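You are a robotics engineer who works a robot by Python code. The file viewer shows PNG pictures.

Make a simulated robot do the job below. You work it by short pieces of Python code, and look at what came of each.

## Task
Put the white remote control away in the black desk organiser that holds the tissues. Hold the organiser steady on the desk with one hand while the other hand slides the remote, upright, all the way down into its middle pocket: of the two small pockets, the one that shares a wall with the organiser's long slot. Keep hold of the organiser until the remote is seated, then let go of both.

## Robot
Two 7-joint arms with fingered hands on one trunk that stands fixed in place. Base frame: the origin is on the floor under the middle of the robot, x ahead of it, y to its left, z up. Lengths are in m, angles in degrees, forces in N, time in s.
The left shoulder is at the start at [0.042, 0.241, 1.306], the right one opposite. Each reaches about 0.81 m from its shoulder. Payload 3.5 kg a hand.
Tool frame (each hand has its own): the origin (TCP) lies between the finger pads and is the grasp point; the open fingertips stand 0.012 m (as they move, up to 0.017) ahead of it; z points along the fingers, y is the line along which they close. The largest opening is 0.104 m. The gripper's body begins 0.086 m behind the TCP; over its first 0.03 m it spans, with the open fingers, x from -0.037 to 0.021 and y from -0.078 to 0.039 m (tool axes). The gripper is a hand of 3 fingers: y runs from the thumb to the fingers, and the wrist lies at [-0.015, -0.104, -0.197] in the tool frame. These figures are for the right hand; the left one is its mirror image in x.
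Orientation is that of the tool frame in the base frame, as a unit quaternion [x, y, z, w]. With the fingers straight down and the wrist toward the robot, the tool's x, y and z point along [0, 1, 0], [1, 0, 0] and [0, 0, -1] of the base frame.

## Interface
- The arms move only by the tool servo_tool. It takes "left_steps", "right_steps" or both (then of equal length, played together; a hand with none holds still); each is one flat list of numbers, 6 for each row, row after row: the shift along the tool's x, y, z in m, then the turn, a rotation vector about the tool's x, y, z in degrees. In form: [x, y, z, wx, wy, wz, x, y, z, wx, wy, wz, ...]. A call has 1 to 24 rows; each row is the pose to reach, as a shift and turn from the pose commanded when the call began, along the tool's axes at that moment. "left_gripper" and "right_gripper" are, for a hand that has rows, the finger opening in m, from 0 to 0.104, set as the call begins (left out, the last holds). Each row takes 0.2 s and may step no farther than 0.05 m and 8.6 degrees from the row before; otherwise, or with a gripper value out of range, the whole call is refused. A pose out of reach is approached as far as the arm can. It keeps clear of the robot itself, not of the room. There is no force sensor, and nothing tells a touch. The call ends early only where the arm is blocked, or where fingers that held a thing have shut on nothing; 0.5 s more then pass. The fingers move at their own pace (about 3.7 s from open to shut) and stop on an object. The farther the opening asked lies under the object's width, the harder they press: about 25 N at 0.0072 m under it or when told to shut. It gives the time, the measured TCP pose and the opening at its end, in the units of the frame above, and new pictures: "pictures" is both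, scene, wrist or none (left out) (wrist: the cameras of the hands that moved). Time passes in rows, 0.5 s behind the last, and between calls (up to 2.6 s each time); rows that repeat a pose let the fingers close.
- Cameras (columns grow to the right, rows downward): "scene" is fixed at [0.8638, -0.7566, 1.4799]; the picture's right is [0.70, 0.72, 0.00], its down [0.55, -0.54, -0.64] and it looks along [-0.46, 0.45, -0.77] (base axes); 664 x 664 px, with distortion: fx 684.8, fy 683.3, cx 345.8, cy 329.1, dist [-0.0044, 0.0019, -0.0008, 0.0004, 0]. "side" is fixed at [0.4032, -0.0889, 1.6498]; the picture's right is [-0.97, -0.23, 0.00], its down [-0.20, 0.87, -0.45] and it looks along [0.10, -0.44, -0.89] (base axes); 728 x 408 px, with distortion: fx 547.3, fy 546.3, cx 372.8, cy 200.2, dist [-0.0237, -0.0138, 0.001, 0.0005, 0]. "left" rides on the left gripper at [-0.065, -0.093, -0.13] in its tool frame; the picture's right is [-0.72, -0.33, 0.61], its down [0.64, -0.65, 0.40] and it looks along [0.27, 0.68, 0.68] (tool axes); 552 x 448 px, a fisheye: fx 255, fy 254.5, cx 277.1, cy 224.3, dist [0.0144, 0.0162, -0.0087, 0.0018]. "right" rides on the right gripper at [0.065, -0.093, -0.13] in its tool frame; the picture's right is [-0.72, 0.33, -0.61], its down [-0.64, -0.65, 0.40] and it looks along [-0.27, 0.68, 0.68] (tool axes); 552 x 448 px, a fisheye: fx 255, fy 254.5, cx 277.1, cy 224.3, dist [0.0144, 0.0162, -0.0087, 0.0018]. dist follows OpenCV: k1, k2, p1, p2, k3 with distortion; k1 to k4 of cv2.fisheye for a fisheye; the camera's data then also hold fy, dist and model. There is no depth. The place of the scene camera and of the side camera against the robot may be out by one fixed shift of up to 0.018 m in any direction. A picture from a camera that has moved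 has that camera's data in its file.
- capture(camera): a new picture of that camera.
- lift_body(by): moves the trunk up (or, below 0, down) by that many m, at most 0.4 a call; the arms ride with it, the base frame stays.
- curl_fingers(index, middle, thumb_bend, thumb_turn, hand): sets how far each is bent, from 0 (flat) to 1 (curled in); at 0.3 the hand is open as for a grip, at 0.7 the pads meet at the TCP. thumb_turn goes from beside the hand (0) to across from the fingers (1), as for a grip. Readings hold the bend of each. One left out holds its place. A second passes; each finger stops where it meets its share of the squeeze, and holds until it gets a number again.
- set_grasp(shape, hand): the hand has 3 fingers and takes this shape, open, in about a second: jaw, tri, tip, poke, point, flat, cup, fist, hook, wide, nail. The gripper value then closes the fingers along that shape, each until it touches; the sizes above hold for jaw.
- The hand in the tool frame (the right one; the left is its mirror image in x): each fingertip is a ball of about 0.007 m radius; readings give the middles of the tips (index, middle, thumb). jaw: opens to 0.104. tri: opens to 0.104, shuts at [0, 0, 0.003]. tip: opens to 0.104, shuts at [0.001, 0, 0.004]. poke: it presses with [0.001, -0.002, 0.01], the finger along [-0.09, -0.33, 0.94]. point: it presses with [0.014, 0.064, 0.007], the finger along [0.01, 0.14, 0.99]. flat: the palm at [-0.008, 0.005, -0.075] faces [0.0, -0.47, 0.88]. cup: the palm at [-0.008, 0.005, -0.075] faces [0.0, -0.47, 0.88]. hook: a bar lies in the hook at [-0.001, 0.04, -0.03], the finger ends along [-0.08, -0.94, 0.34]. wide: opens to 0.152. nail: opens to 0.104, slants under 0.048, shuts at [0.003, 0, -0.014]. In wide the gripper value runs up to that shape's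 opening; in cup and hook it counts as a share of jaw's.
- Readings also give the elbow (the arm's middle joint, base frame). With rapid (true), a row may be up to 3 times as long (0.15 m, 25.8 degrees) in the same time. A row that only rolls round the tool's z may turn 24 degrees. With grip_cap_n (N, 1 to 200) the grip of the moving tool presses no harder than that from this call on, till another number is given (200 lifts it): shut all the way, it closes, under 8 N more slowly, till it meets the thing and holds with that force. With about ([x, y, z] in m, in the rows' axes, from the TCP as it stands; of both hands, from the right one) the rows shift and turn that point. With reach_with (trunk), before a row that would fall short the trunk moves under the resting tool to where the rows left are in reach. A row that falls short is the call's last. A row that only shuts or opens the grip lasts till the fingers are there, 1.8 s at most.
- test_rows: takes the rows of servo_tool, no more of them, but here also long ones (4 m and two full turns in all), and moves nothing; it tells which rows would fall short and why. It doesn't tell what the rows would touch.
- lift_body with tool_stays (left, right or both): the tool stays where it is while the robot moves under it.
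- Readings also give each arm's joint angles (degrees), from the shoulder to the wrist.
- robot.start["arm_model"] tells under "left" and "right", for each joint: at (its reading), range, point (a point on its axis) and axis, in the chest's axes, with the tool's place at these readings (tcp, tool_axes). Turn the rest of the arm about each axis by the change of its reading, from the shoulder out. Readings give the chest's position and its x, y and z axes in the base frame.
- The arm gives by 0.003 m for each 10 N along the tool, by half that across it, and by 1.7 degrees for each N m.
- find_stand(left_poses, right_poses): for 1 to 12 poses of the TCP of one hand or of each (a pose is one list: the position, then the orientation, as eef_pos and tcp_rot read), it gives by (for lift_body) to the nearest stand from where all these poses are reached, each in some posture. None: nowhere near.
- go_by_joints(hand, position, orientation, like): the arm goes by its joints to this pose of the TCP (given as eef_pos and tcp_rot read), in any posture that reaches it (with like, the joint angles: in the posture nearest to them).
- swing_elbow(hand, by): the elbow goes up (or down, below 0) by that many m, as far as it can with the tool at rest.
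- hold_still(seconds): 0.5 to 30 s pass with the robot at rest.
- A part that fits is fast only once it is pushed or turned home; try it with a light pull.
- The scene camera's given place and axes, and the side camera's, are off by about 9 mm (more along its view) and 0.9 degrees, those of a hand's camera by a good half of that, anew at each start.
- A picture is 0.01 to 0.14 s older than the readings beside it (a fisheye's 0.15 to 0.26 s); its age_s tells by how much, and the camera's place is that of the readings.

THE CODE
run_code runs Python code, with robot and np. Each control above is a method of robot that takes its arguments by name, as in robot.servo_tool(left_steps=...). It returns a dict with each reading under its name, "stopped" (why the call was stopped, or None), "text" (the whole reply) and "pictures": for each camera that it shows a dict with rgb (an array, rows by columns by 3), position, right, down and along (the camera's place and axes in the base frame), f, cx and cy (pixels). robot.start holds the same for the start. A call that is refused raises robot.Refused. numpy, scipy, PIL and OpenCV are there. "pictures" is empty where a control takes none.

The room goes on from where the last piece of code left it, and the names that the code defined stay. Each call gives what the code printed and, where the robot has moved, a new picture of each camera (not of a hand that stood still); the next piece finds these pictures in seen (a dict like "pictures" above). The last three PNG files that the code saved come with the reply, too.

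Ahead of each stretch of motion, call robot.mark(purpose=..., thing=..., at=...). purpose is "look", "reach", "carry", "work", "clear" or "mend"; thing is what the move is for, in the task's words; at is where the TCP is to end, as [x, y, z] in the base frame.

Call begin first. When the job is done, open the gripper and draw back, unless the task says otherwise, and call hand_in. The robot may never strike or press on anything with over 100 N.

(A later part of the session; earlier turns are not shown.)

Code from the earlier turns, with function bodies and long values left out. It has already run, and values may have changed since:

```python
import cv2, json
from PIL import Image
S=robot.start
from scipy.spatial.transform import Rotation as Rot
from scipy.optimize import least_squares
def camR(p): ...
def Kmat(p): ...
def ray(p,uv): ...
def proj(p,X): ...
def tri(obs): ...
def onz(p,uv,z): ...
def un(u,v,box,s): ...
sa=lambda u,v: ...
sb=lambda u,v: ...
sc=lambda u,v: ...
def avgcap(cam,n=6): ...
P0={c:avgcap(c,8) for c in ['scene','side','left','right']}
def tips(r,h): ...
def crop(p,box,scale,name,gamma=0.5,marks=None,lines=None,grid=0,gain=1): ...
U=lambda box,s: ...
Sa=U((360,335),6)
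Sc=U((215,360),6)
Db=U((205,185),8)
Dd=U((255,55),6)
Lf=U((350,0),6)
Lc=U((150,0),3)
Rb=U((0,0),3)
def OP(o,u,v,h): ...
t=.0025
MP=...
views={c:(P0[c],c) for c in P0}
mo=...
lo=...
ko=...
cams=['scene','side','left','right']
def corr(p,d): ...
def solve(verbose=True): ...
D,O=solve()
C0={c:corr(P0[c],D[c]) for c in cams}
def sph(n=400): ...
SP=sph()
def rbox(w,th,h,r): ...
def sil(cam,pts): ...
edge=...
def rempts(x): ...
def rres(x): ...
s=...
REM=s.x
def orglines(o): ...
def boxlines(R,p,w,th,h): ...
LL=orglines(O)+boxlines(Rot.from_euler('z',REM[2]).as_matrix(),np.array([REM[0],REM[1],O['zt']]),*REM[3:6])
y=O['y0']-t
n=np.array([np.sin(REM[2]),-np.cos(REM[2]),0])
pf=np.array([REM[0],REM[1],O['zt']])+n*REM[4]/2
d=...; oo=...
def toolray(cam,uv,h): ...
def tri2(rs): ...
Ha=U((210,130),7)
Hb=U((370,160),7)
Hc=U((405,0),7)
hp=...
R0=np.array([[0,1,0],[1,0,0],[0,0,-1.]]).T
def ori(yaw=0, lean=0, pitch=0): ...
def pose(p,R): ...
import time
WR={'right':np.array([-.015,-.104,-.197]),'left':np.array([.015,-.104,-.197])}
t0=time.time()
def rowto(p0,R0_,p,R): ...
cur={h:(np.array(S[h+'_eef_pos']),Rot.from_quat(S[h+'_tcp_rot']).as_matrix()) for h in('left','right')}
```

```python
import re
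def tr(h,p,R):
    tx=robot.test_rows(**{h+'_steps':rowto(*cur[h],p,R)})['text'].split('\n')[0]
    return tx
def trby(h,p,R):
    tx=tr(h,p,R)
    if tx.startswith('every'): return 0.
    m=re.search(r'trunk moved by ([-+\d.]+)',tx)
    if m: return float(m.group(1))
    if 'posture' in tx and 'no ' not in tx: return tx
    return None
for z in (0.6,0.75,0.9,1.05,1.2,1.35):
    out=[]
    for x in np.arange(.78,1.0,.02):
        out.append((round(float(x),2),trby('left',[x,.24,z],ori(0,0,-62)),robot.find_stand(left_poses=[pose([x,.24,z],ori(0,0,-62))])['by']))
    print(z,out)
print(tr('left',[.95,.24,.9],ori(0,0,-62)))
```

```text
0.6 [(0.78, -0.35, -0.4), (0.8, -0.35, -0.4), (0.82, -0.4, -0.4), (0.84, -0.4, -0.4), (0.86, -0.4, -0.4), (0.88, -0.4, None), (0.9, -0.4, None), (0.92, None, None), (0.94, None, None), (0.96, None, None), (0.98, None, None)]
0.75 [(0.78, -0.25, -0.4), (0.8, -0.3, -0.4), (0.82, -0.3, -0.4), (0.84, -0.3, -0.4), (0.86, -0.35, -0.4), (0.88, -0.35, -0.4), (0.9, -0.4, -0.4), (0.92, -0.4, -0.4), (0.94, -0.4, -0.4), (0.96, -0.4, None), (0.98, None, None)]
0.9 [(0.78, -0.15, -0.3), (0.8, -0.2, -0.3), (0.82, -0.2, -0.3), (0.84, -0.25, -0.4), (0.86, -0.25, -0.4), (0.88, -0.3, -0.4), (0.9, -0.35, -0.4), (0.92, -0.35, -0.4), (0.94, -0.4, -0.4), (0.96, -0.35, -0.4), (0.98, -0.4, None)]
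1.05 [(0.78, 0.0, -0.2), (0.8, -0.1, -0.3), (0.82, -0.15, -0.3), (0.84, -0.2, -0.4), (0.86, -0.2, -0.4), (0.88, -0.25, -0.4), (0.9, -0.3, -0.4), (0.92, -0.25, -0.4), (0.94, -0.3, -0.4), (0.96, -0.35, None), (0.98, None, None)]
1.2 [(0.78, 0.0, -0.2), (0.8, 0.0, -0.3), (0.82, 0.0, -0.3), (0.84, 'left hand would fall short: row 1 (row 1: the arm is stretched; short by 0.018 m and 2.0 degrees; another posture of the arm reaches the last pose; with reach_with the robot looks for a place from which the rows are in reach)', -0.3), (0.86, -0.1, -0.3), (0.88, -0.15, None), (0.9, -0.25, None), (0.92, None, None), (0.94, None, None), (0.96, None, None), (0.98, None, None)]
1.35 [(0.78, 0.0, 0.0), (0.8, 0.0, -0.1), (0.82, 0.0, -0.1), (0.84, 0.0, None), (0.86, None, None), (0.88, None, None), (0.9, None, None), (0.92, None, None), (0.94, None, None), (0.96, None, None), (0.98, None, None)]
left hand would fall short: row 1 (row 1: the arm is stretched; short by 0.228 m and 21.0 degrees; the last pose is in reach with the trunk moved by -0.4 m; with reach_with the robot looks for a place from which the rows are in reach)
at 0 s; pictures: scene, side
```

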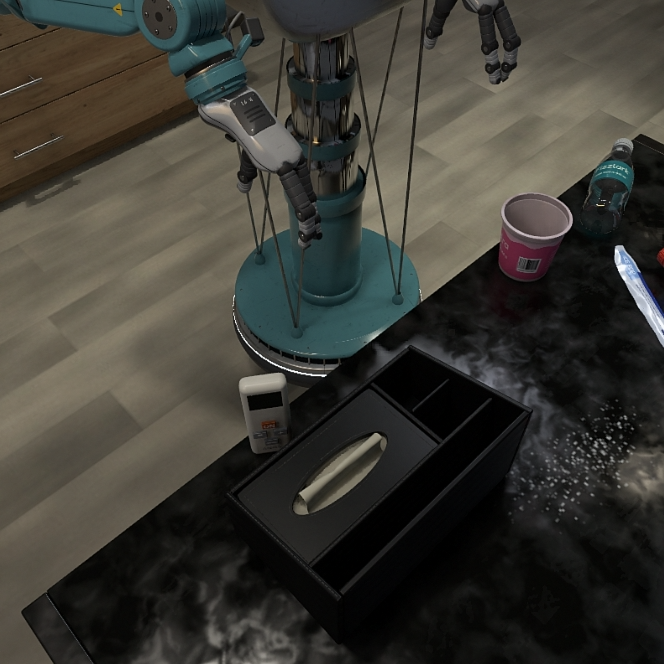

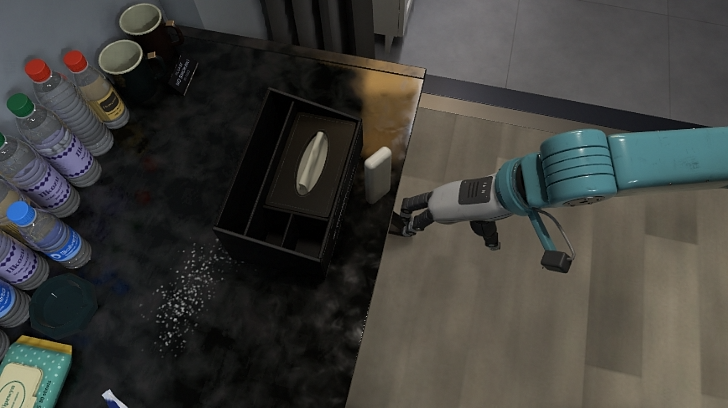

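```python
for yaw in (-70,-80,-90):
  for ln in (0,15,30):
    out=[]
    for pit in (-20,-25,-30,-35,-40,-45,-50):
        R=ori(yaw,ln,pit);p=np.array([.58,-.366,.832]);b=trby('left',p,R)
        out.append((pit,b,tuple(float(v) for v in (p+R@WR['left']).round(3)) if b else ''))
    print(yaw,ln,out)
print('bottle cap',tri([(C0['scene'],(624,145)),(C0['left'],Lc(205,980))]))
print('bottle base',tri([(C0['scene'],(599,220)),(C0['left'],Lc(335,790)),(C0['right'],Rb(185,140))]))
print('cup rim',[onz(C0['scene'],uv,.848) for uv in [(501,214),(572,220),(535,192),(538,240)]])
```

```text
-70 0 [(-20, None, ''), (-25, None, ''), (-30, None, ''), (-35, -0.4, (0.526, -0.175, 0.934)), (-40, -0.4, (0.524, -0.167, 0.916)), (-45, -0.35, (0.521, -0.161, 0.898)), (-50, -0.35, (0.52, -0.156, 0.879))]
-70 15 [(-20, None, ''), (-25, None, ''), (-30, None, ''), (-35, None, ''), (-40, -0.35, (0.503, -0.175, 0.917)), (-45, -0.35, (0.505, -0.167, 0.899)), (-50, -0.35, (0.508, -0.161, 0.881))]
-70 30 [(-20, None, ''), (-25, None, ''), (-30, None, ''), (-35, None, ''), (-40, -0.35, (0.482, -0.182, 0.912)), (-45, -0.35, (0.489, -0.173, 0.896)), (-50, -0.35, (0.496, -0.165, 0.88))]
-80 0 [(-20, None, ''), (-25, None, ''), (-30, None, ''), (-35, None, ''), (-40, -0.4, (0.559, -0.16, 0.916)), (-45, -0.4, (0.558, -0.154, 0.898)), (-50, -0.4, (0.557, -0.149, 0.879))]
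-80 15 [(-20, None, ''), (-25, None, ''), (-30, None, ''), (-35, -0.4, (0.534, -0.173, 0.934)), (-40, -0.4, (0.537, -0.164, 0.917)), (-45, -0.4, (0.541, -0.157, 0.899)), (-50, -0.4, (0.544, -0.151, 0.881))]
-80 30 [(-20, None, ''), (-25, None, ''), (-30, None, ''), (-35, -0.4, (0.508, -0.177, 0.928)), (-40, -0.35, (0.516, -0.168, 0.912)), (-45, -0.35, (0.523, -0.16, 0.896)), (-50, -0.4, (0.532, -0.153, 0.88))]
-90 0 [(-20, None, ''), (-25, None, ''), (-30, None, ''), (-35, None, ''), (-40, None, ''), (-45, None, ''), (-50, -0.4, (0.595, -0.148, 0.879))]
-90 15 [(-20, None, ''), (-25, None, ''), (-30, None, ''), (-35, None, ''), (-40, -0.4, (0.573, -0.16, 0.917)), (-45, -0.4, (0.577, -0.153, 0.899)), (-50, -0.4, (0.582, -0.148, 0.881))]
-90 30 [(-20, None, ''), (-25, None, ''), (-30, None, ''), (-35, -0.4, (0.542, -0.168, 0.928)), (-40, -0.4, (0.551, -0.16, 0.912)), (-45, -0.4, (0.56, -0.153, 0.896)), (-50, -0.4, (0.57, -0.148, 0.88))]
bottle cap (array([0.4819, 0.2305, 0.7897]), [np.float64(0.0033782431814608086), np.float64(0.003378243181460808)])
bottle base (array([0.5491, 0.0774, 0.7774]), [np.float64(0.01117228463421895), np.float64(0.004919895342248823), np.float64(0.008688444158085389)])
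cup rim [array([ 0.4824, -0.1094,  0.848 ]), array([ 0.557 , -0.0498,  0.848 ]), array([ 0.4865, -0.0373,  0.848 ]), array([ 0.5487, -0.1155,  0.848 ])]
at 0 s; pictures: scene, side
```

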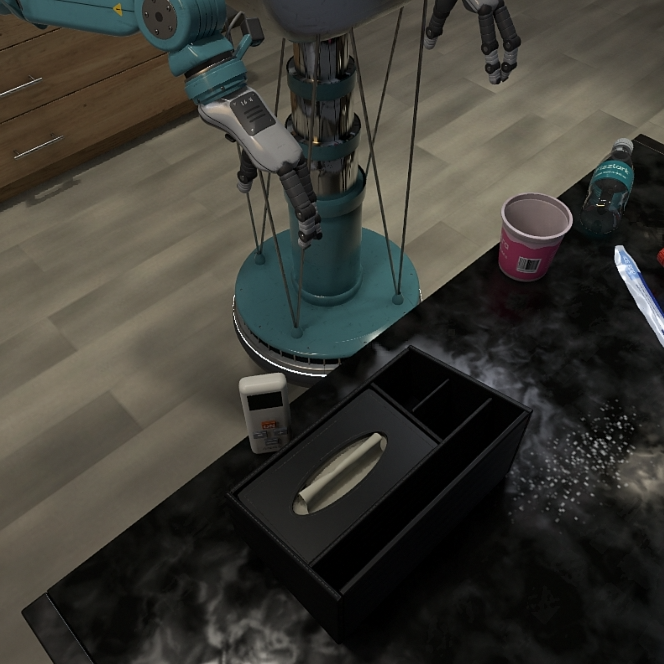

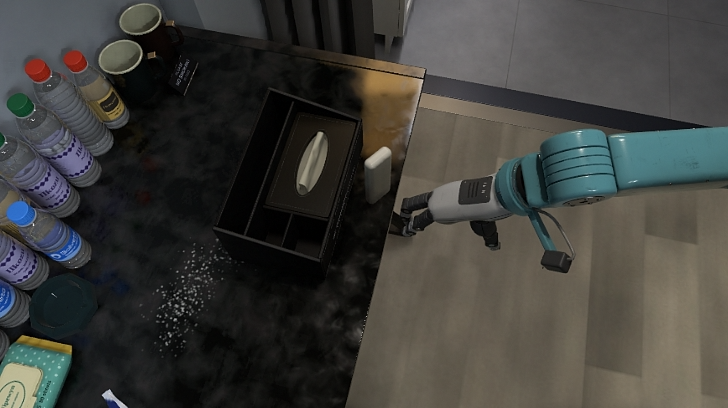

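```python
from scipy.interpolate import CubicSpline, PchipInterpolator
from scipy.spatial.transform import Slerp
AM=S['arm_model']
def fk(h,q):
    m=AM[h];R=np.eye(3);t_=np.zeros(3);pts=[]
    for i in range(7):
        p=np.array(m['point'][i]);a=np.array(m['axis'][i]);a=a/np.linalg.norm(a)
        pts.append(R@p+t_)
        Ri=Rot.from_rotvec(a*np.radians(q[i]-m['at'][i])).as_matrix()
        t_=t_+R@(p-Ri@p);R=R@Ri
    return R@np.array(m['tcp'])+t_,R@np.array(m['tool_axes']).T,np.array(pts)
def chest(r): return np.array(r['chest position']),np.array(r['chest axes']).T
cp,cR=chest(S)
for h in('left','right'):
    p,R,pts=fk(h,S[h+'_joint angles']);print(cp+cR@p,(cR@R).round(2).tolist(),cp+cR@pts[3],cp+cR@pts[5])
def ik(h,p,R,ch,q0,ez=None):
    cp,cR=ch;lo_,hi_=np.array(AM[h]['range']).T
    def f(q):
        a,B,pts=fk(h,q);r=list((cp+cR@a-p)*1000)+list(np.degrees(Rot.from_matrix(R.T@cR@B).as_rotvec())*3)
        r+=list((q-q0)*0.002)
        if ez is not None:r.append(((cp+cR@pts[3])[2]-ez)*10)
        return r
    s=least_squares(f,np.clip(q0,lo_+.1,hi_-.1),bounds=(lo_,hi_));a,B,pts=fk(h,s.x)
    return s.x,np.linalg.norm(s.fun[:6]),cp+pts@cR.T
low=(np.array([.16,0,.907]),Rot.from_euler('y',26,degrees=True).as_matrix())
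RL=ori(-80,15,-37);PL=np.array([.582,-.366,.833])
PL1=np.array([.50,-.25,.985])
q,e,pts=ik('left',PL1,RL,chest(S),np.array(S['left_joint angles']));print('high',q,e,pts[3],pts[5])
q,e,pts=ik('left',PL1,RL,low,q+[50,0,0,0,0,0,0],1.0);print('low',q,e,pts[3],pts[5])
for ez in(.7,.92,1.1):
    q2,e,pts=ik('left',PL,RL,low,q,ez);print('grip',q2,e,pts[3],pts[5])
def ease(n,a=.3):
    tt=(np.arange(1000)+.5)/1000;v=np.minimum(1,np.minimum(tt,1-tt)/a);v=np.sin(v*np.pi/2)+.05;s=np.concatenate([[0],np.cumsum(v)]);s/=s[-1]
    return np.interp(np.arange(1,n+1)/n,np.linspace(0,1,1001),s)
def bez(cps,s):
    cps=[np.array(c,float) for c in cps]
    tt=np.linspace(0,1,400)[:,None];L=[c[None]*np.ones_like(tt) for c in cps]
    while len(L)>1:L=[a*(1-tt)+b*tt for a,b in zip(L,L[1:])]
    d=np.concatenate([[0],np.cumsum(np.linalg.norm(np.diff(L[0],axis=0),axis=1))])+np.arange(400)*1e-12
    return np.stack([np.interp(s*d[-1],d,L[0][:,i]) for i in range(3)],1)
cmd={h:(cur[h][0].copy(),cur[h][1].copy()) for h in cur}
def path(h,cps,R,n,rspan=(0,1),a=.3):
    p0,R0_=cmd[h];s=ease(n,a);ps=bez([p0]+list(cps),s)
    Rs=Slerp([0,1],Rot.from_matrix([R0_,R]))(np.clip((s-rspan[0])/(rspan[1]-rspan[0]),0,1)).as_matrix()
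    return list(zip(ps,Rs))
def rows(h,pl): return [v for p,R in pl for v in rowto(*cmd[h],p,R)]
def steps(h,pl):
    pl=[cmd[h]]+pl
    return max(np.linalg.norm(b[0]-a[0]) for a,b in zip(pl,pl[1:])),max(np.degrees(Rot.from_matrix(a[1].T@b[1]).magnitude()) for a,b in zip(pl,pl[1:]))
def test(**pl):
    print({h:np.round(steps(h,p),3) for h,p in pl.items()});print(robot.test_rows(**{h+'_steps':rows(h,p) for h,p in pl.items()})['text'])
def go(left=None,right=None,**kw):
    global last
    pl={h:p for h,p in(('left',left),('right',right)) if p is not None}
    last=robot.servo_tool(**{h+'_steps':rows(h,p) for h,p in pl.items()},**kw)
    for h,p in pl.items(): cmd[h]=p[-1]
    print(last['text']);return last
def meas(h,r=None):
    r=r or last;return np.array(r[h+'_eef_pos']),Rot.from_quat(r[h+'_tcp_rot']).as_matrix()
RR=ori(np.degrees(REM[2])-90);PR1=np.array([REM[0],REM[1],.95])
pl=path('left',[PL1],RL,15);pr=path('right',[PR1],RR,15)
test(left=pl,right=pr)
qr,e,pts=ik('right',PR1,RR,chest(S),np.array(S['right_joint angles']));print('R high',qr,e,pts[3],pts[5])
for p,R in[(PR1,RR),([.4976,-.5394,.88],RR),([.637,-.4,1.01],ori()),([.637,-.4,.884],ori())]:
    for ez in(.85,1.):
        q2,e,pts=ik('right',np.array(p),R,low,qr+[50,0,0,0,0,0,0],ez);print('R low',q2,round(e,2),pts[3],pts[5])
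```

```text
[ 0.3431 -0.0526  0.998 ] [[-0.0, 1.0, -0.0], [1.0, 0.0, 0.0], [0.0, -0.0, -1.0]] [0.2027 0.2004 1.0532] [ 0.2387 -0.0378  1.1954]
[ 0.3642 -0.4     0.9555] [[-0.0, 1.0, -0.0], [1.0, 0.0, -0.0], [-0.0, -0.0, -1.0]] [-0.0095 -0.4912  1.1456] [ 0.2597 -0.4151  1.1528]
high [ 41.4687 -23.     -28.5931  46.8343  67.7097 -42.24   -87.3956] 0.001039677186184155 [0.2295 0.1106 1.1078] [ 0.455  -0.0527  1.0804]
low [133.8514   0.349  -73.3252  92.5899  73.2855 -37.3177  20.4736] 0.0005156280809937943 [0.4627 0.2148 0.9985] [ 0.4551 -0.0527  1.0804]
grip [119.6817 -23.     -88.4575  53.453   90.0013 -17.3603 -12.8317] 1.1236891005129208 [0.4438 0.0962 0.9161] [ 0.5365 -0.1675  0.9276]
grip [120.6946 -23.     -89.9934  53.43    91.9967 -16.3756 -12.9316] 1.0854874034741582 [0.4435 0.0962 0.92  ] [ 0.5365 -0.1675  0.9277]
grip [121.5154 -23.     -91.2455  53.4465  93.645  -15.5629 -13.041 ] 1.1104741182852564 [0.4432 0.0962 0.9232] [ 0.5365 -0.1675  0.9277]
{'left': array([0.021, 7.759]), 'right': array([0.016, 2.82 ])}
every row is in reach
left fingertips at the last pose, as now bent (base frame): [[0.494, -0.299, 1.015], [0.511, -0.298, 1.019], [0.501, -0.202, 0.949]]
right fingertips at the last pose, as now bent (base frame): [[0.549, -0.567, 0.947], [0.54, -0.581, 0.946], [0.448, -0.507, 0.948]]
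R high [ 19.3207  45.4427  -0.1673  84.2995  26.0563 -69.4275  30.9836] 0.000159665180811028 [ 0.1274 -0.4548  1.111 ] [ 0.4021 -0.4943  1.1473]
R low [ 121.8926   82.0074  -43.1701   99.1307   69.0484 -115.       35.2972] 0.01 [ 0.2369 -0.5365  0.9254] [ 0.4021 -0.4943  1.1473]
R low [ 170.       84.2514  -96.5072   99.1317   74.857  -108.9252   37.4342] 0.01 [ 0.2151 -0.5378  0.9437] [ 0.4021 -0.4943  1.1473]
R low [  56.9508   75.9492   19.1472  109.2628   61.228  -115.       34.883 ] 0.0 [ 0.2342 -0.5354  0.8572] [ 0.4021 -0.4943  1.0773]
R low [-66.      85.7254 128.3428 109.2747  74.8412 -98.3002  41.8827] 0.0 [ 0.1786 -0.543   0.9161] [ 0.4021 -0.4943  1.0773]
R low [ 128.45     46.0047  -37.9433   72.5933   61.3153 -115.       12.2453] 0.02 [ 0.3901 -0.4452  0.9683] [ 0.5325 -0.4151  1.2073]
R low [ 141.0312   52.7941  -62.9312   72.59     77.5558 -104.2925   16.5061] 0.0 [ 0.3562 -0.4653  0.9959] [ 0.5325 -0.4151  1.2073]
R low [  95.0029   47.9373  -15.0431   94.707    54.2073 -113.1896   14.7566] 0.0 [ 0.3817 -0.4595  0.8497] [ 0.5325 -0.4151  1.0813]
R low [ 163.5423   66.9188 -116.566    94.7253   92.8651  -72.8996   26.4069] 0.0 [ 0.2832 -0.5079  0.9942] [ 0.5325 -0.4151  1.0813]
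at 0 s; pictures: scene, side
```

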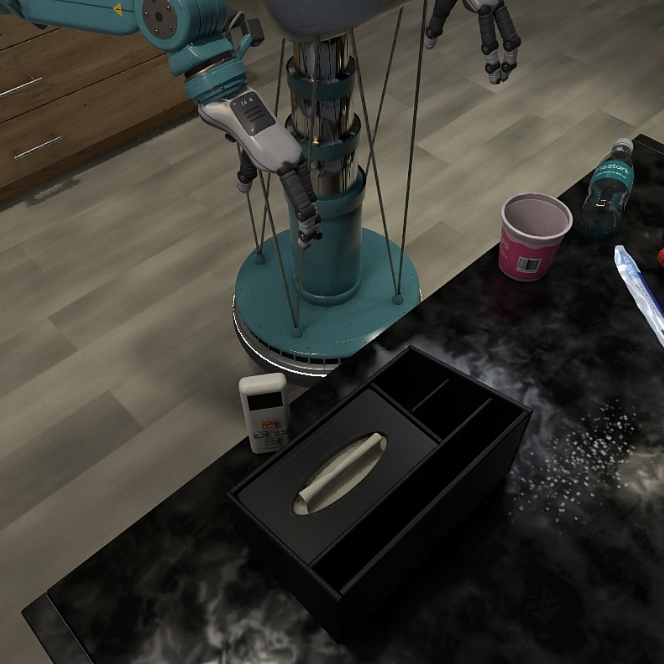

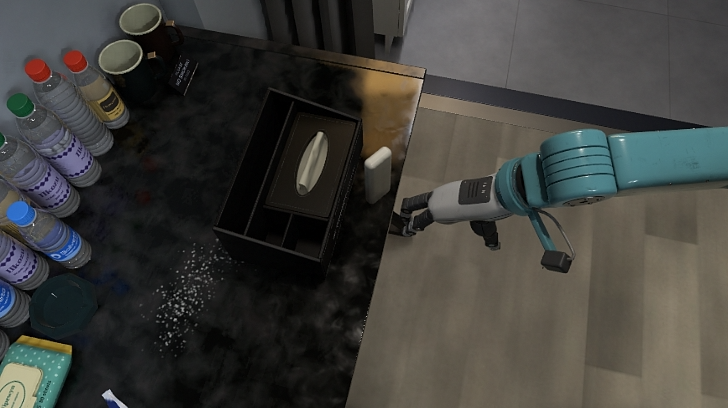

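```python
PR1=np.array([REM[0],REM[1],.925])
pl=path('left',[PL1],RL,15);pr=path('right',[[.48,-.521,.975],PR1],RR,15,rspan=(0,.9))
test(left=pl,right=pr)
robot.mark(purpose='reach',thing='white remote control (right hand), organiser (left hand)',at=[float(v) for v in PR1])
go(left=pl,right=pr,left_gripper=.07,right_gripper=.055)
r1=last
```

```text
{'left': array([0.021, 7.759]), 'right': array([0.017, 3.133])}
every row is in reach
left fingertips at the last pose, as now bent (base frame): [[0.494, -0.299, 1.015], [0.511, -0.298, 1.019], [0.501, -0.202, 0.949]]
right fingertips at the last pose, as now bent (base frame): [[0.549, -0.567, 0.922], [0.54, -0.581, 0.921], [0.448, -0.507, 0.923]]
time_s: 3.6
left_eef_pos: [0.4991, -0.2486, 0.9871]
left_tcp_rot: [0.94, 0.039, 0.152, 0.304]
left_finger_gap: 0.0712
left_shape: jaw
left_bend: [0.43, 0.43, 0.43, 0.99]
left_fingertips: [[-0.0063, 0.0418, 0.004], [0.0112, 0.0417, 0.0041], [0.0004, -0.0432, 0.003]]
left_joint angles: [73.0, -10.2, -108.1, 47.7, 25.8, 15.3, 37.9]
left_elbow: [0.3087, 0.1585, 1.1981]
right_eef_pos: [0.4975, -0.5408, 0.924]
right_tcp_rot: [0.881, 0.473, 0.0, 0.001]
right_finger_gap: 0.0542
right_shape: jaw
right_bend: [0.49, 0.49, 0.5, 1.0]
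right_fingertips: [[0.006, 0.0346, 0.0043], [-0.0107, 0.0346, 0.0041], [0.0002, -0.0363, 0.0035]]
right_joint angles: [18.8, 47.1, -5.1, 81.3, 26.9, -64.0, 34.4]
right_elbow: [0.1234, -0.4605, 1.114]
left joints allow a turn about the tool's z of: [20.0, -40.0]
right joints allow a turn about the tool's z of: [90.0, -80.0]
trunk travel left (down, up): [-0.401, 0.353]
chest position: [0.0221, 0.0008, 1.3081]
chest axes: [[0.9981, 0.0, -0.0608], [0.0, 1.0, -0.0001], [0.0608, 0.0001, 0.9981]]
at 4 s; pictures: scene, right, left, side
```

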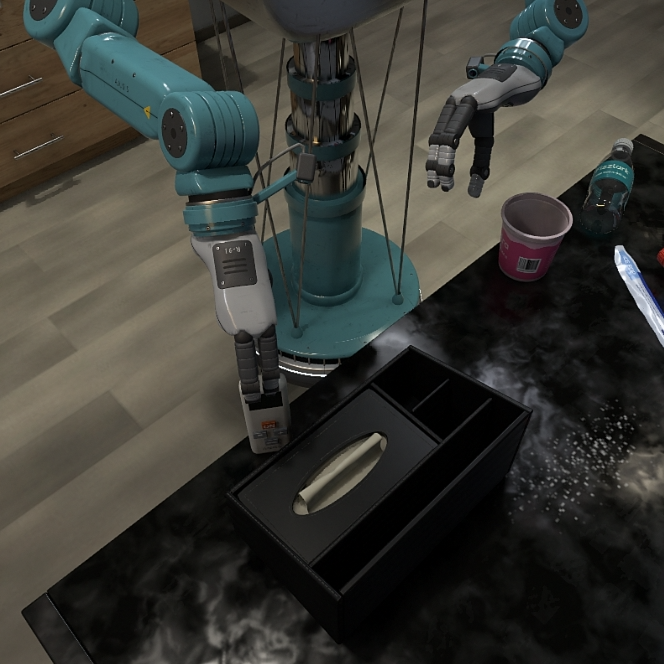

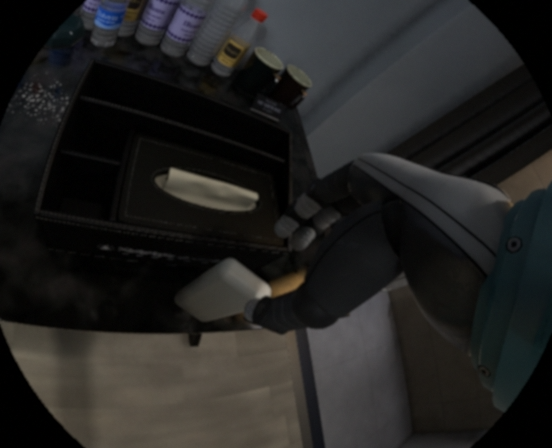

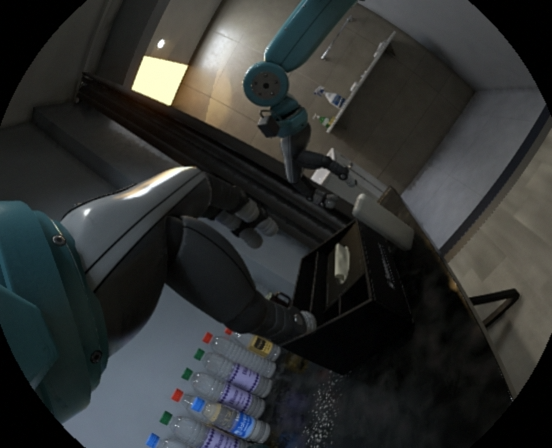

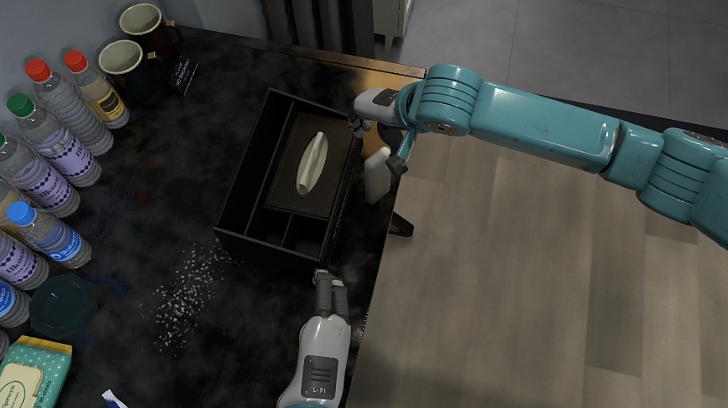

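```python
P1={c:avgcap(c,6) for c in cams};C1={c:corr(P1[c],D[c]) for c in cams}
T1_=np.vstack([tips(r1,'left'),tips(r1,'right')])
crop(C1['right'],(20,40,350,350),3,'a.png',0.45,T1_[3:],LL,gain=1.5)
crop(C1['left'],(265,140,435,385),5,'b.png',0.45,T1_,LL,gain=1.5)
a=crop(C1['scene'],(220,340,320,460),6,None,0.5,T1_,LL);b=crop(C1['scene'],(410,100,510,220),6,None,0.5,T1_,LL)
c=crop(C1['side'],(330,100,430,190),6,None,0.5,T1_,LL);d=crop(C1['side'],(280,240,380,330),6,None,0.5,T1_,LL)
Image.fromarray(np.vstack([np.hstack([a,b]),np.hstack([c,d])])).save('c.png')
```

```text
at 4 s; pictures: a.png, b.png, c.png
```

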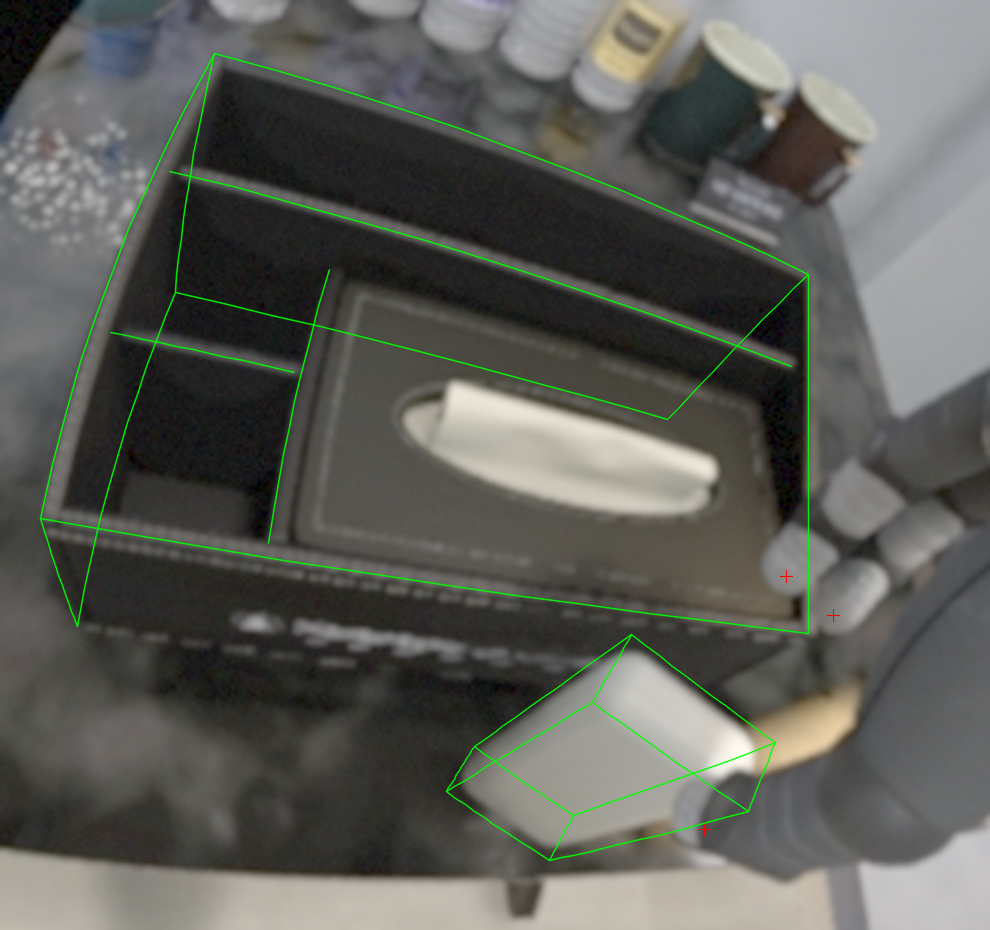

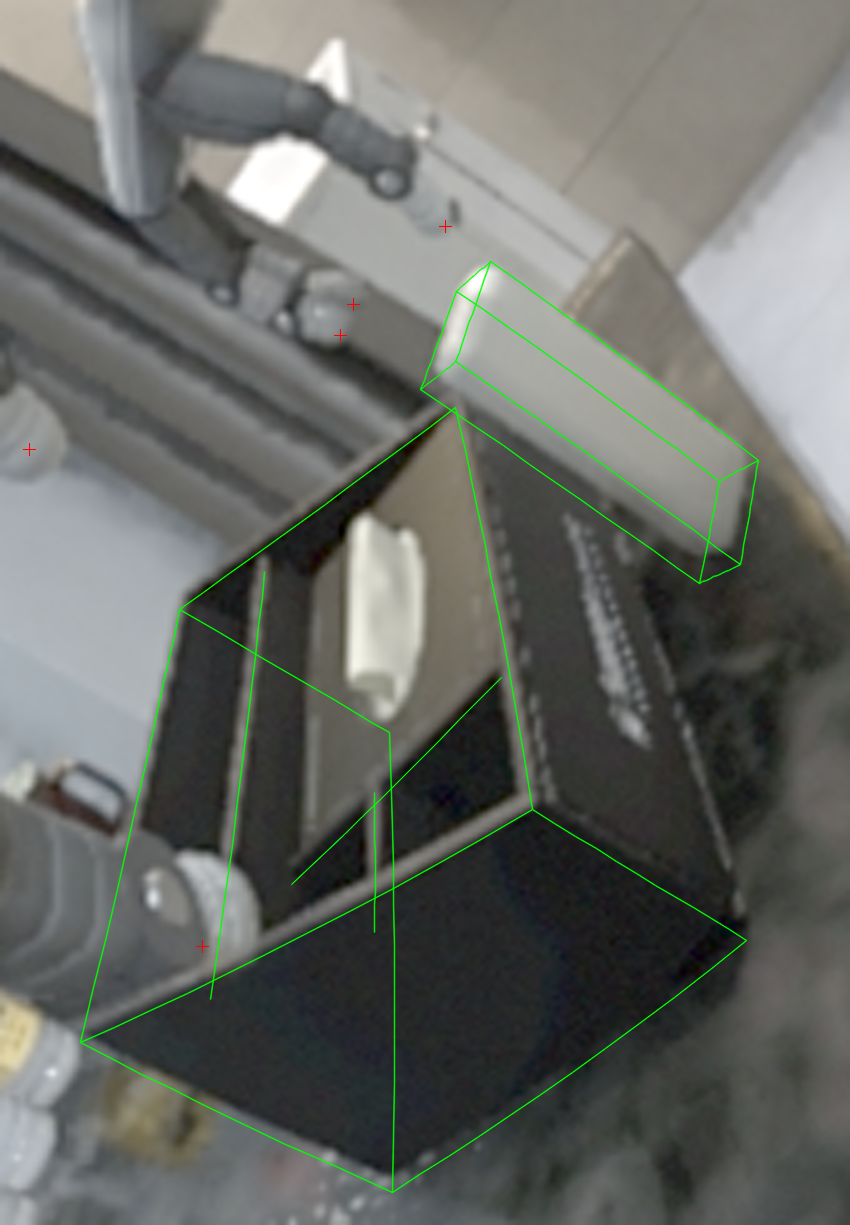

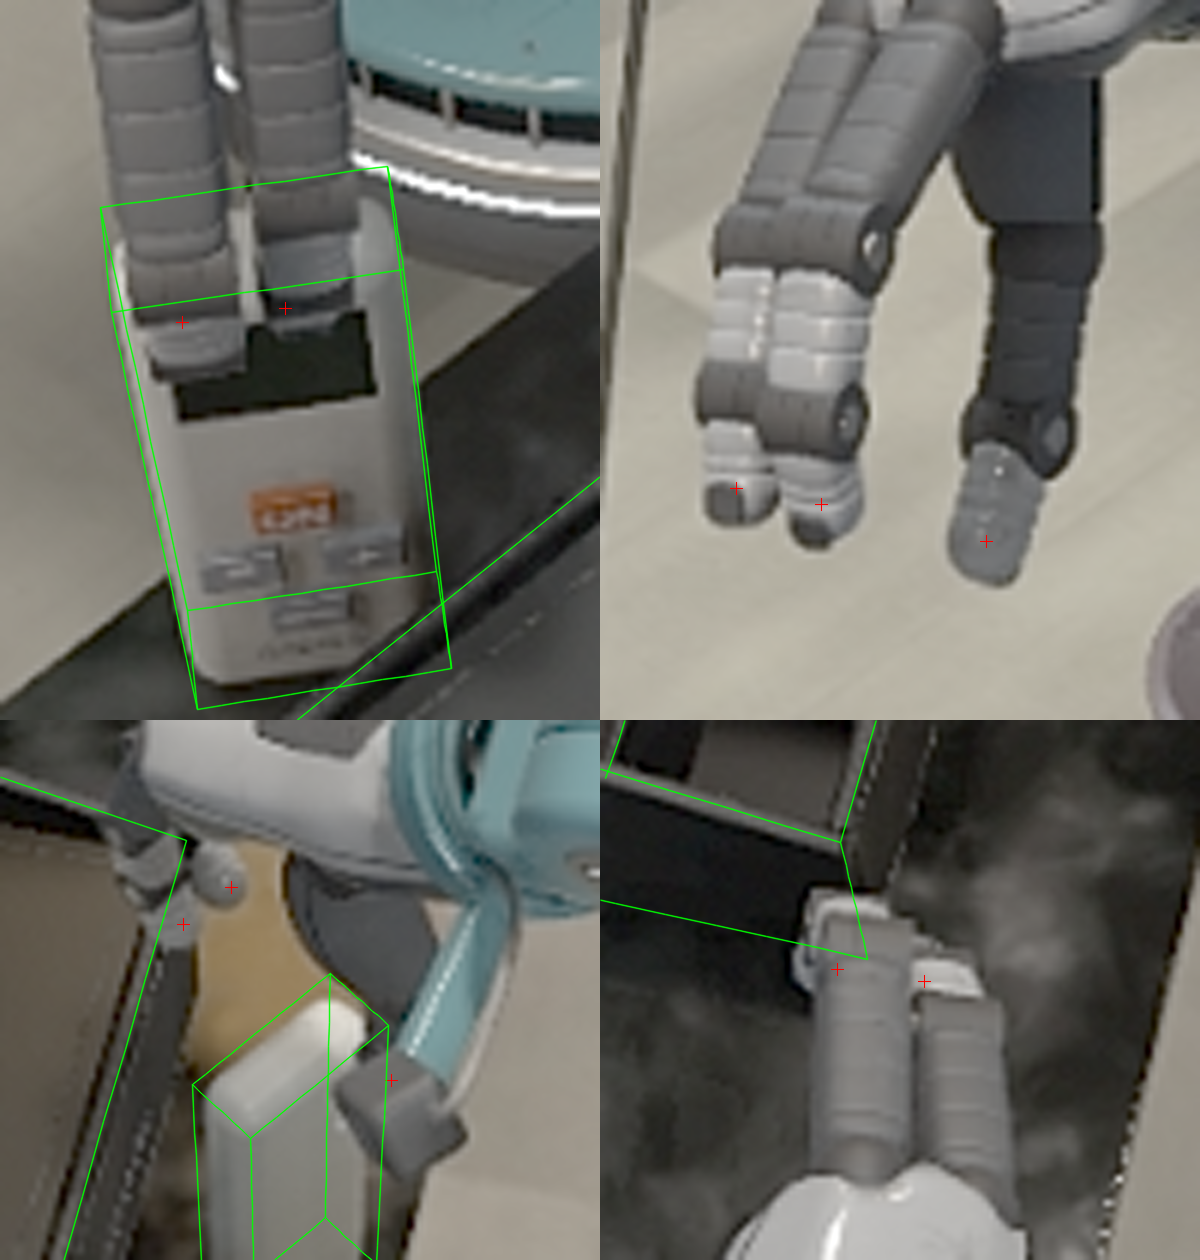

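```python
views['right1']=(P1['right'],'right');views['left1']=(P1['left'],'left')
R1=U((20,40),3);L1=U((265,140),5)
mo+=[('A','right1',R1(49,519),.6),('B','right1',R1(218,57),.8),('C','right1',R1(812,276),.8),('D','right1',R1(812,630),1.2),
('l1','right1',R1(177,172),1),('l2','right1',R1(797,364),.6),('s1','right1',R1(118,334),.8),('s2','right1',R1(302,374),.8),('c2','right1',R1(338,270),.8),
('A','left1',L1(536,795),.6),('B','left1',L1(80,1030),.8),('C','left1',L1(180,600),.6),('D','left1',L1(455,398),.8),('Ab','left1',L1(745,925),1.2),('Bb','left1',L1(390,1183),1),
('l2','left1',L1(262,556),.6),('c2','left1',L1(292,866),1)]
lo+=[('c1','c2','right1',R1(280,530),.5),('l1','l2','right1',R1(450,246),.5),('s1','s2','left1',L1(374,850),.5),('l1','l2','left1',L1(229,840),.5)]
Q1=U((410,100),6);Q2=U((330,100),6)
ko+=[(T1_[0],'scene',Q1(140,490),.7),(T1_[1],'scene',Q1(220,507),.7),(T1_[2],'scene',Q1(388,546),.7),(T1_[3],'side',Q2(176,200),.7),(T1_[4],'side',Q2(220,160),.7),
(T1_[3],'right1',R1(790,567),1.5),(T1_[4],'right1',R1(842,608),1.5),(T1_[5],'left1',L1(436,214),1),(T1_[3],'left1',L1(330,325),1)]
D,O=solve()
C0={c:corr(P0[c],D[c]) for c in cams};C1={c:corr(P1[c],D[c]) for c in cams}
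C0['right1']=C1['right'];C0['left1']=C1['left']
edge['right1']=[R1(*p) for p in [(462,780),(480,752),(550,700),(615,655),(635,652),(690,690),(745,733),(500,817),(545,844),(610,835),(665,821)]]
edge['left1']=[L1(*p) for p in [(490,266),(560,310),(650,378),(740,450),(743,500),(725,550),(690,546),(455,305),(434,365)]]
s=least_squares(rres,REM,jac=lambda x:np.array([(rres(x+np.eye(7)[i]*1e-4*(30 if i==2 else 1))-rres(x-np.eye(7)[i]*1e-4*(30 if i==2 else 1)))/(2e-4*(30 if i==2 else 1)) for i in range(7)]).T)
REM=s.x;print(REM,np.degrees(REM[2]),s.fun.round(1),'top',O['zt']+REM[5])
print(cmd['right'][0],meas('right')[0],cmd['left'][0],meas('left')[0])
```

```text
rms 0.9052702040112292 [(('prior', 'left'), np.float64(-2.1)), (('prior', 'left'), np.float64(1.9)), (('prior', 'right'), np.float64(2.4)), (('A', 'scene'), np.float64(2.0)), (('B', 'scene'), np.float64(-2.4)), (('Bb', 'scene'), np.float64(-3.0)), (('l1', 'scene'), np.float64(1.9)), (('l1', 'scene'), np.float64(-3.4)), (('l2', 'side'), np.float64(-2.0)), (('s1', 'scene'), np.float64(2.9)), (('s2', 'scene'), np.float64(-4.6)), (('s2', 'scene'), np.float64(2.6)), (('tip', 'right'), np.float64(2.1)), (('tip', 'right'), np.float64(-2.8)), (('tip', 'left'), np.float64(-2.4))]
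scene [-0.0085  0.0041  0.008 ] [-0.226  -0.4553 -0.2052]
side [ 0.008  -0.0003  0.0174] [ 0.0365 -0.3117  0.0252]
left [-0.0013  0.0005 -0.0073] [-0.2177  0.7802 -0.3112]
right [-0.0027  0.0038 -0.0031] [-0.567   0.0153  0.949 ]
x0 0.5481 +- 0.0005
y0 -0.366 +- 0.0006
yaw 0.0037 +- 0.0021
W 0.1626 +- 0.0006
L 0.2684 +- 0.0008
zt 0.7525 +- 0.0011
hn 0.0874 +- 0.0009
hf 0.13 +- 0.001
u1 0.1189 +- 0.0005
h1 0.1105 +- 0.001
u2 0.0636 +- 0.0006
h2 0.0901 +- 0.001
v3 0.0685 +- 0.0004
h3 0.086 +- 0.001
tx 0.4643 +- 0.0012
ty -0.8203 +- 0.0017
tyaw -0.0038 +- 0.0024
{'rs': array([ 1.0317, -0.5869,  0.9257]), 'rb': array([ 1.0415, -0.5249,  0.972 ]), 'g': array([ 1.0337, -0.4576,  0.9721]), 'b': array([ 0.9747, -0.3061,  0.9267]), 'g2': array([ 1.0392, -0.3907,  0.975 ]), 'r3': array([ 1.0387, -0.3262,  0.9717]), 'g3': array([ 1.031 , -0.257 ,  0.9709]), 'b2': array([ 1.0279, -0.1928,  0.9732]), 'r4': array([ 1.0333, -0.1257,  0.9701]), 'cup': array([ 0.5169, -0.0778,  0.8462]), 'tb': array([ 0.8294, -0.1097,  0.7537]), 'tis': array([ 0.6054, -0.5862,  0.8545])}
[ 0.496  -0.5395  0.9641  0.0506  0.0221  0.138   0.0082] 55.23638181594382 [ 0.4  0.5  0.3 -0.2  0.  -0.1  0.2 -0.1 -0.2  1.   0.4 -0.3 -0.5  0.   0.6 -0.1  0.4  0.5  0.  -0.2 -0.   0.2  1.1  0.4  0.1  0.2  0.   0.7  0.4  0.6  0.2
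  0.5  0.8  1.   0.2 -0.1 -0.3 -0.6 -1.1 -0.4  0.4 -1.  -1.5 -0.8 -0.1 -0.  -0.3  0.8 -0.2 -0.3 -0.4 -0.9 -0.7  0.  -0.7  0.2  2.   0.1  0.1] top 0.890496544648953
[ 0.4976 -0.5394  0.925 ] [ 0.4975 -0.5408  0.924 ] [ 0.5   -0.25   0.985] [ 0.4991 -0.2486  0.9871]
at 4 s; pictures: none, as the robot has not moved
```

```python
RR=ori(-34.5);PG=np.array([.496,-.5388,.877])+RR[:,0]*.0015
robot.mark(purpose='reach',thing='white remote control',at=[float(v) for v in PG])
go(right=path('right',[PG+[0,0,.02],PG],RR,5,rspan=(0,.5)),right_gripper=.042)
go(right=[cmd['right']],right_gripper=0.0,grip_cap_n=15)
r2=last
```

```text
time_s: 5.1
left_eef_pos: [0.4991, -0.2486, 0.9867]
left_tcp_rot: [0.939, 0.041, 0.152, 0.305]
left_finger_gap: 0.0712
left_shape: jaw
left_bend: [0.43, 0.43, 0.43, 0.99]
left_fingertips: [[-0.0063, 0.0418, 0.004], [0.0112, 0.0417, 0.0041], [0.0004, -0.0432, 0.003]]
left_joint angles: [73.0, -10.1, -108.0, 47.8, 25.8, 15.2, 37.8]
left_elbow: [0.3137, 0.161, 1.1945]
right_eef_pos: [0.4979, -0.5392, 0.878]
right_tcp_rot: [0.884, 0.468, 0.001, 0.001]
right_finger_gap: 0.0412
right_shape: jaw
right_bend: [0.54, 0.54, 0.55, 1.0]
right_fingertips: [[0.0057, 0.0282, 0.0039], [-0.0111, 0.0272, 0.0036], [-0.0002, -0.0287, 0.0029]]
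right_joint angles: [18.5, 43.2, -6.8, 74.8, 23.3, -57.4, 34.9]
right_elbow: [0.127, -0.4434, 1.0997]
right joints allow a turn about the tool's z of: [80.0, -70.0]
trunk travel left (down, up): [-0.401, 0.353]
chest position: [0.0221, 0.0006, 1.3081]
chest axes: [[0.9982, 0.0, -0.0608], [0.0, 1.0, 0.0], [0.0608, 0.0, 0.9982]]
time_s: 6.8
left_eef_pos: [0.499, -0.2486, 0.9867]
left_tcp_rot: [0.939, 0.041, 0.152, 0.305]
left_finger_gap: 0.0712
left_shape: jaw
left_bend: [0.43, 0.43, 0.43, 0.99]
left_fingertips: [[-0.0063, 0.0418, 0.004], [0.0112, 0.0417, 0.0041], [0.0004, -0.0432, 0.003]]
left_joint angles: [73.0, -10.2, -108.0, 47.7, 25.8, 15.2, 37.8]
left_elbow: [0.3141, 0.1605, 1.1947]
right_eef_pos: [0.4978, -0.5393, 0.8782]
right_tcp_rot: [0.884, 0.468, 0.001, 0.001]
right_finger_gap: 0.0159
right_shape: jaw
right_bend: [0.64, 0.63, 0.65, 1.0]
right_fingertips: [[0.0063, 0.0158, 0.0044], [-0.0108, 0.0154, 0.0036], [0.0011, -0.0155, 0.0037]]
right_joint angles: [18.4, 43.2, -6.7, 74.9, 23.2, -57.5, 34.9]
right_elbow: [0.127, -0.4434, 1.0997]
right joints allow a turn about the tool's z of: [80.0, -70.0]
trunk travel left (down, up): [-0.401, 0.353]
chest position: [0.0221, 0.0006, 1.3081]
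chest axes: [[0.9982, 0.0, -0.0608], [0.0, 1.0, 0.0], [0.0608, 0.0, 0.9982]]
at 7 s; pictures: scene, right, side
```

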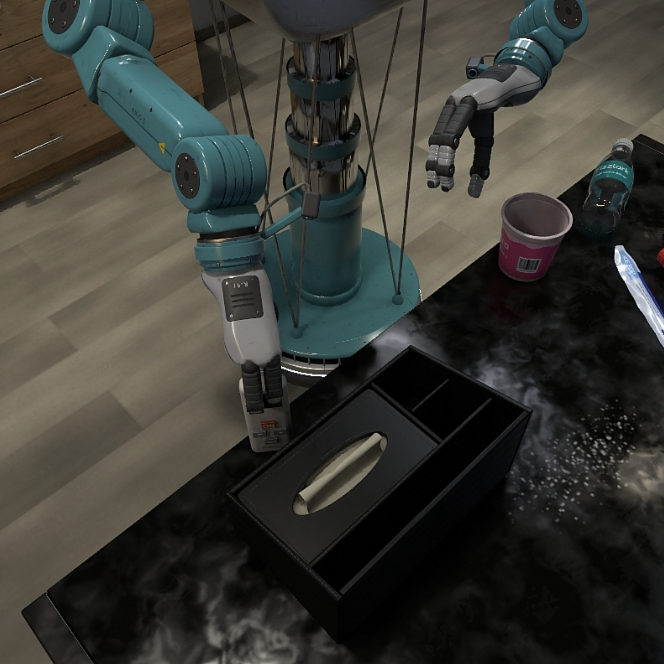

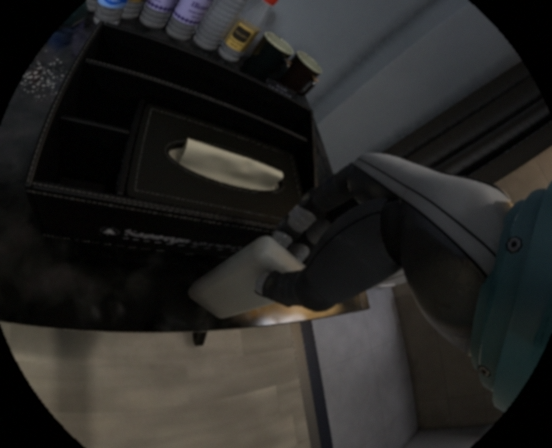

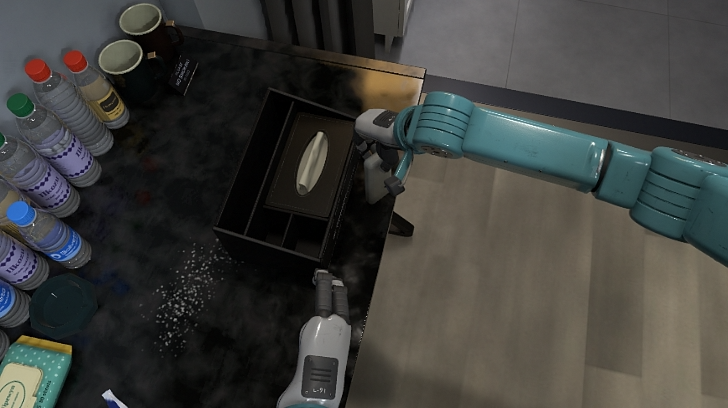

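```python
P2={c:avgcap(c,5) for c in cams};C2={c:corr(P2[c],D[c]) for c in cams}
T2_=tips(r2,'right')
LL=orglines(O)+boxlines(Rot.from_euler('z',REM[2]).as_matrix(),np.array([REM[0],REM[1],O['zt']]),*REM[3:6])
crop(C2['right'],(170,180,350,340),6,'a.png',0.5,T2_,LL,gain=1.3)
crop(C2['left'],(310,160,430,270),8,'b.png',0.5,T2_,LL,gain=1.3)
crop(C2['scene'],(220,350,320,460),8,'c.png',0.5,T2_,LL)
PK=OP(O,(O['u1']+O['u2'])/2,O['v3']/2,0);print('pocket',PK)
PH=np.array([.637,-.402,1.025])
pr=path('right',[PG+[0,0,.12],PG+[0,0,.15],PG+[0.0,0.0,.165],PH+[-.03,-.03,0],PH],ori(0),14,rspan=(.3,1))
for p,R in pr: print(p,'bottom',round(p[2]-.1257,3))
test(right=pr)
print(robot.find_stand(left_poses=[pose(PL1,RL),pose([.57,-.366,.835],ori(-55,0,-45))],right_poses=[pose(PH,ori(0)),pose([.637,-.4,.88],ori(0))])['text'])
for ez in(.8,1,1.3):
    q2,e,pts=ik('right',PH,ori(0),low,np.array([130,46,-40,72,60,-110,12.]),ez);print('R low',q2,round(e,2),pts[3],pts[5])
```

```text
pocket [ 0.6395 -0.3999  0.7525]
[ 0.4968 -0.5376  0.8835] bottom 0.758
[ 0.4969 -0.5376  0.8995] bottom 0.774
[ 0.4969 -0.5375  0.923 ] bottom 0.797
[ 0.4971 -0.5373  0.951 ] bottom 0.825
[ 0.4985 -0.536   0.9799] bottom 0.854
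[ 0.5048 -0.5299  1.0074] bottom 0.882
[ 0.5217 -0.5137  1.0236] bottom 0.898
[ 0.5423 -0.4939  1.0285] bottom 0.903
[ 0.5632 -0.4737  1.0294] bottom 0.904
[ 0.5841 -0.4536  1.0286] bottom 0.903
[ 0.6041 -0.4342  1.0272] bottom 0.901
[ 0.621  -0.4178  1.0258] bottom 0.9
[ 0.6324 -0.4066  1.0251] bottom 0.899
[ 0.637 -0.402  1.025] bottom 0.899
{'right': array([0.029, 4.443])}
every row is in reach
right fingertips at the last pose, as now bent (base frame): [[0.652, -0.396, 1.021], [0.651, -0.413, 1.021], [0.621, -0.401, 1.022]]
by: -0.4
R low [ 132.2706   44.8996  -40.2441   68.5894   61.3064 -115.       10.6995] 0.03 [ 0.3895 -0.4403  0.9828] [ 0.5325 -0.4171  1.2223]
R low [ 139.6124   49.3692  -56.043    68.5776   72.4881 -108.3636   13.7439] 0.0 [ 0.3681 -0.4539  0.9988] [ 0.5325 -0.4171  1.2223]
R low [ 170.       51.7274 -110.3276   68.5771  102.2134  -87.5578   14.7148] 0.03 [ 0.3083 -0.4606  1.0606] [ 0.5325 -0.4171  1.2223]
at 7 s; pictures: scene, side, a.png, b.png, c.png
```

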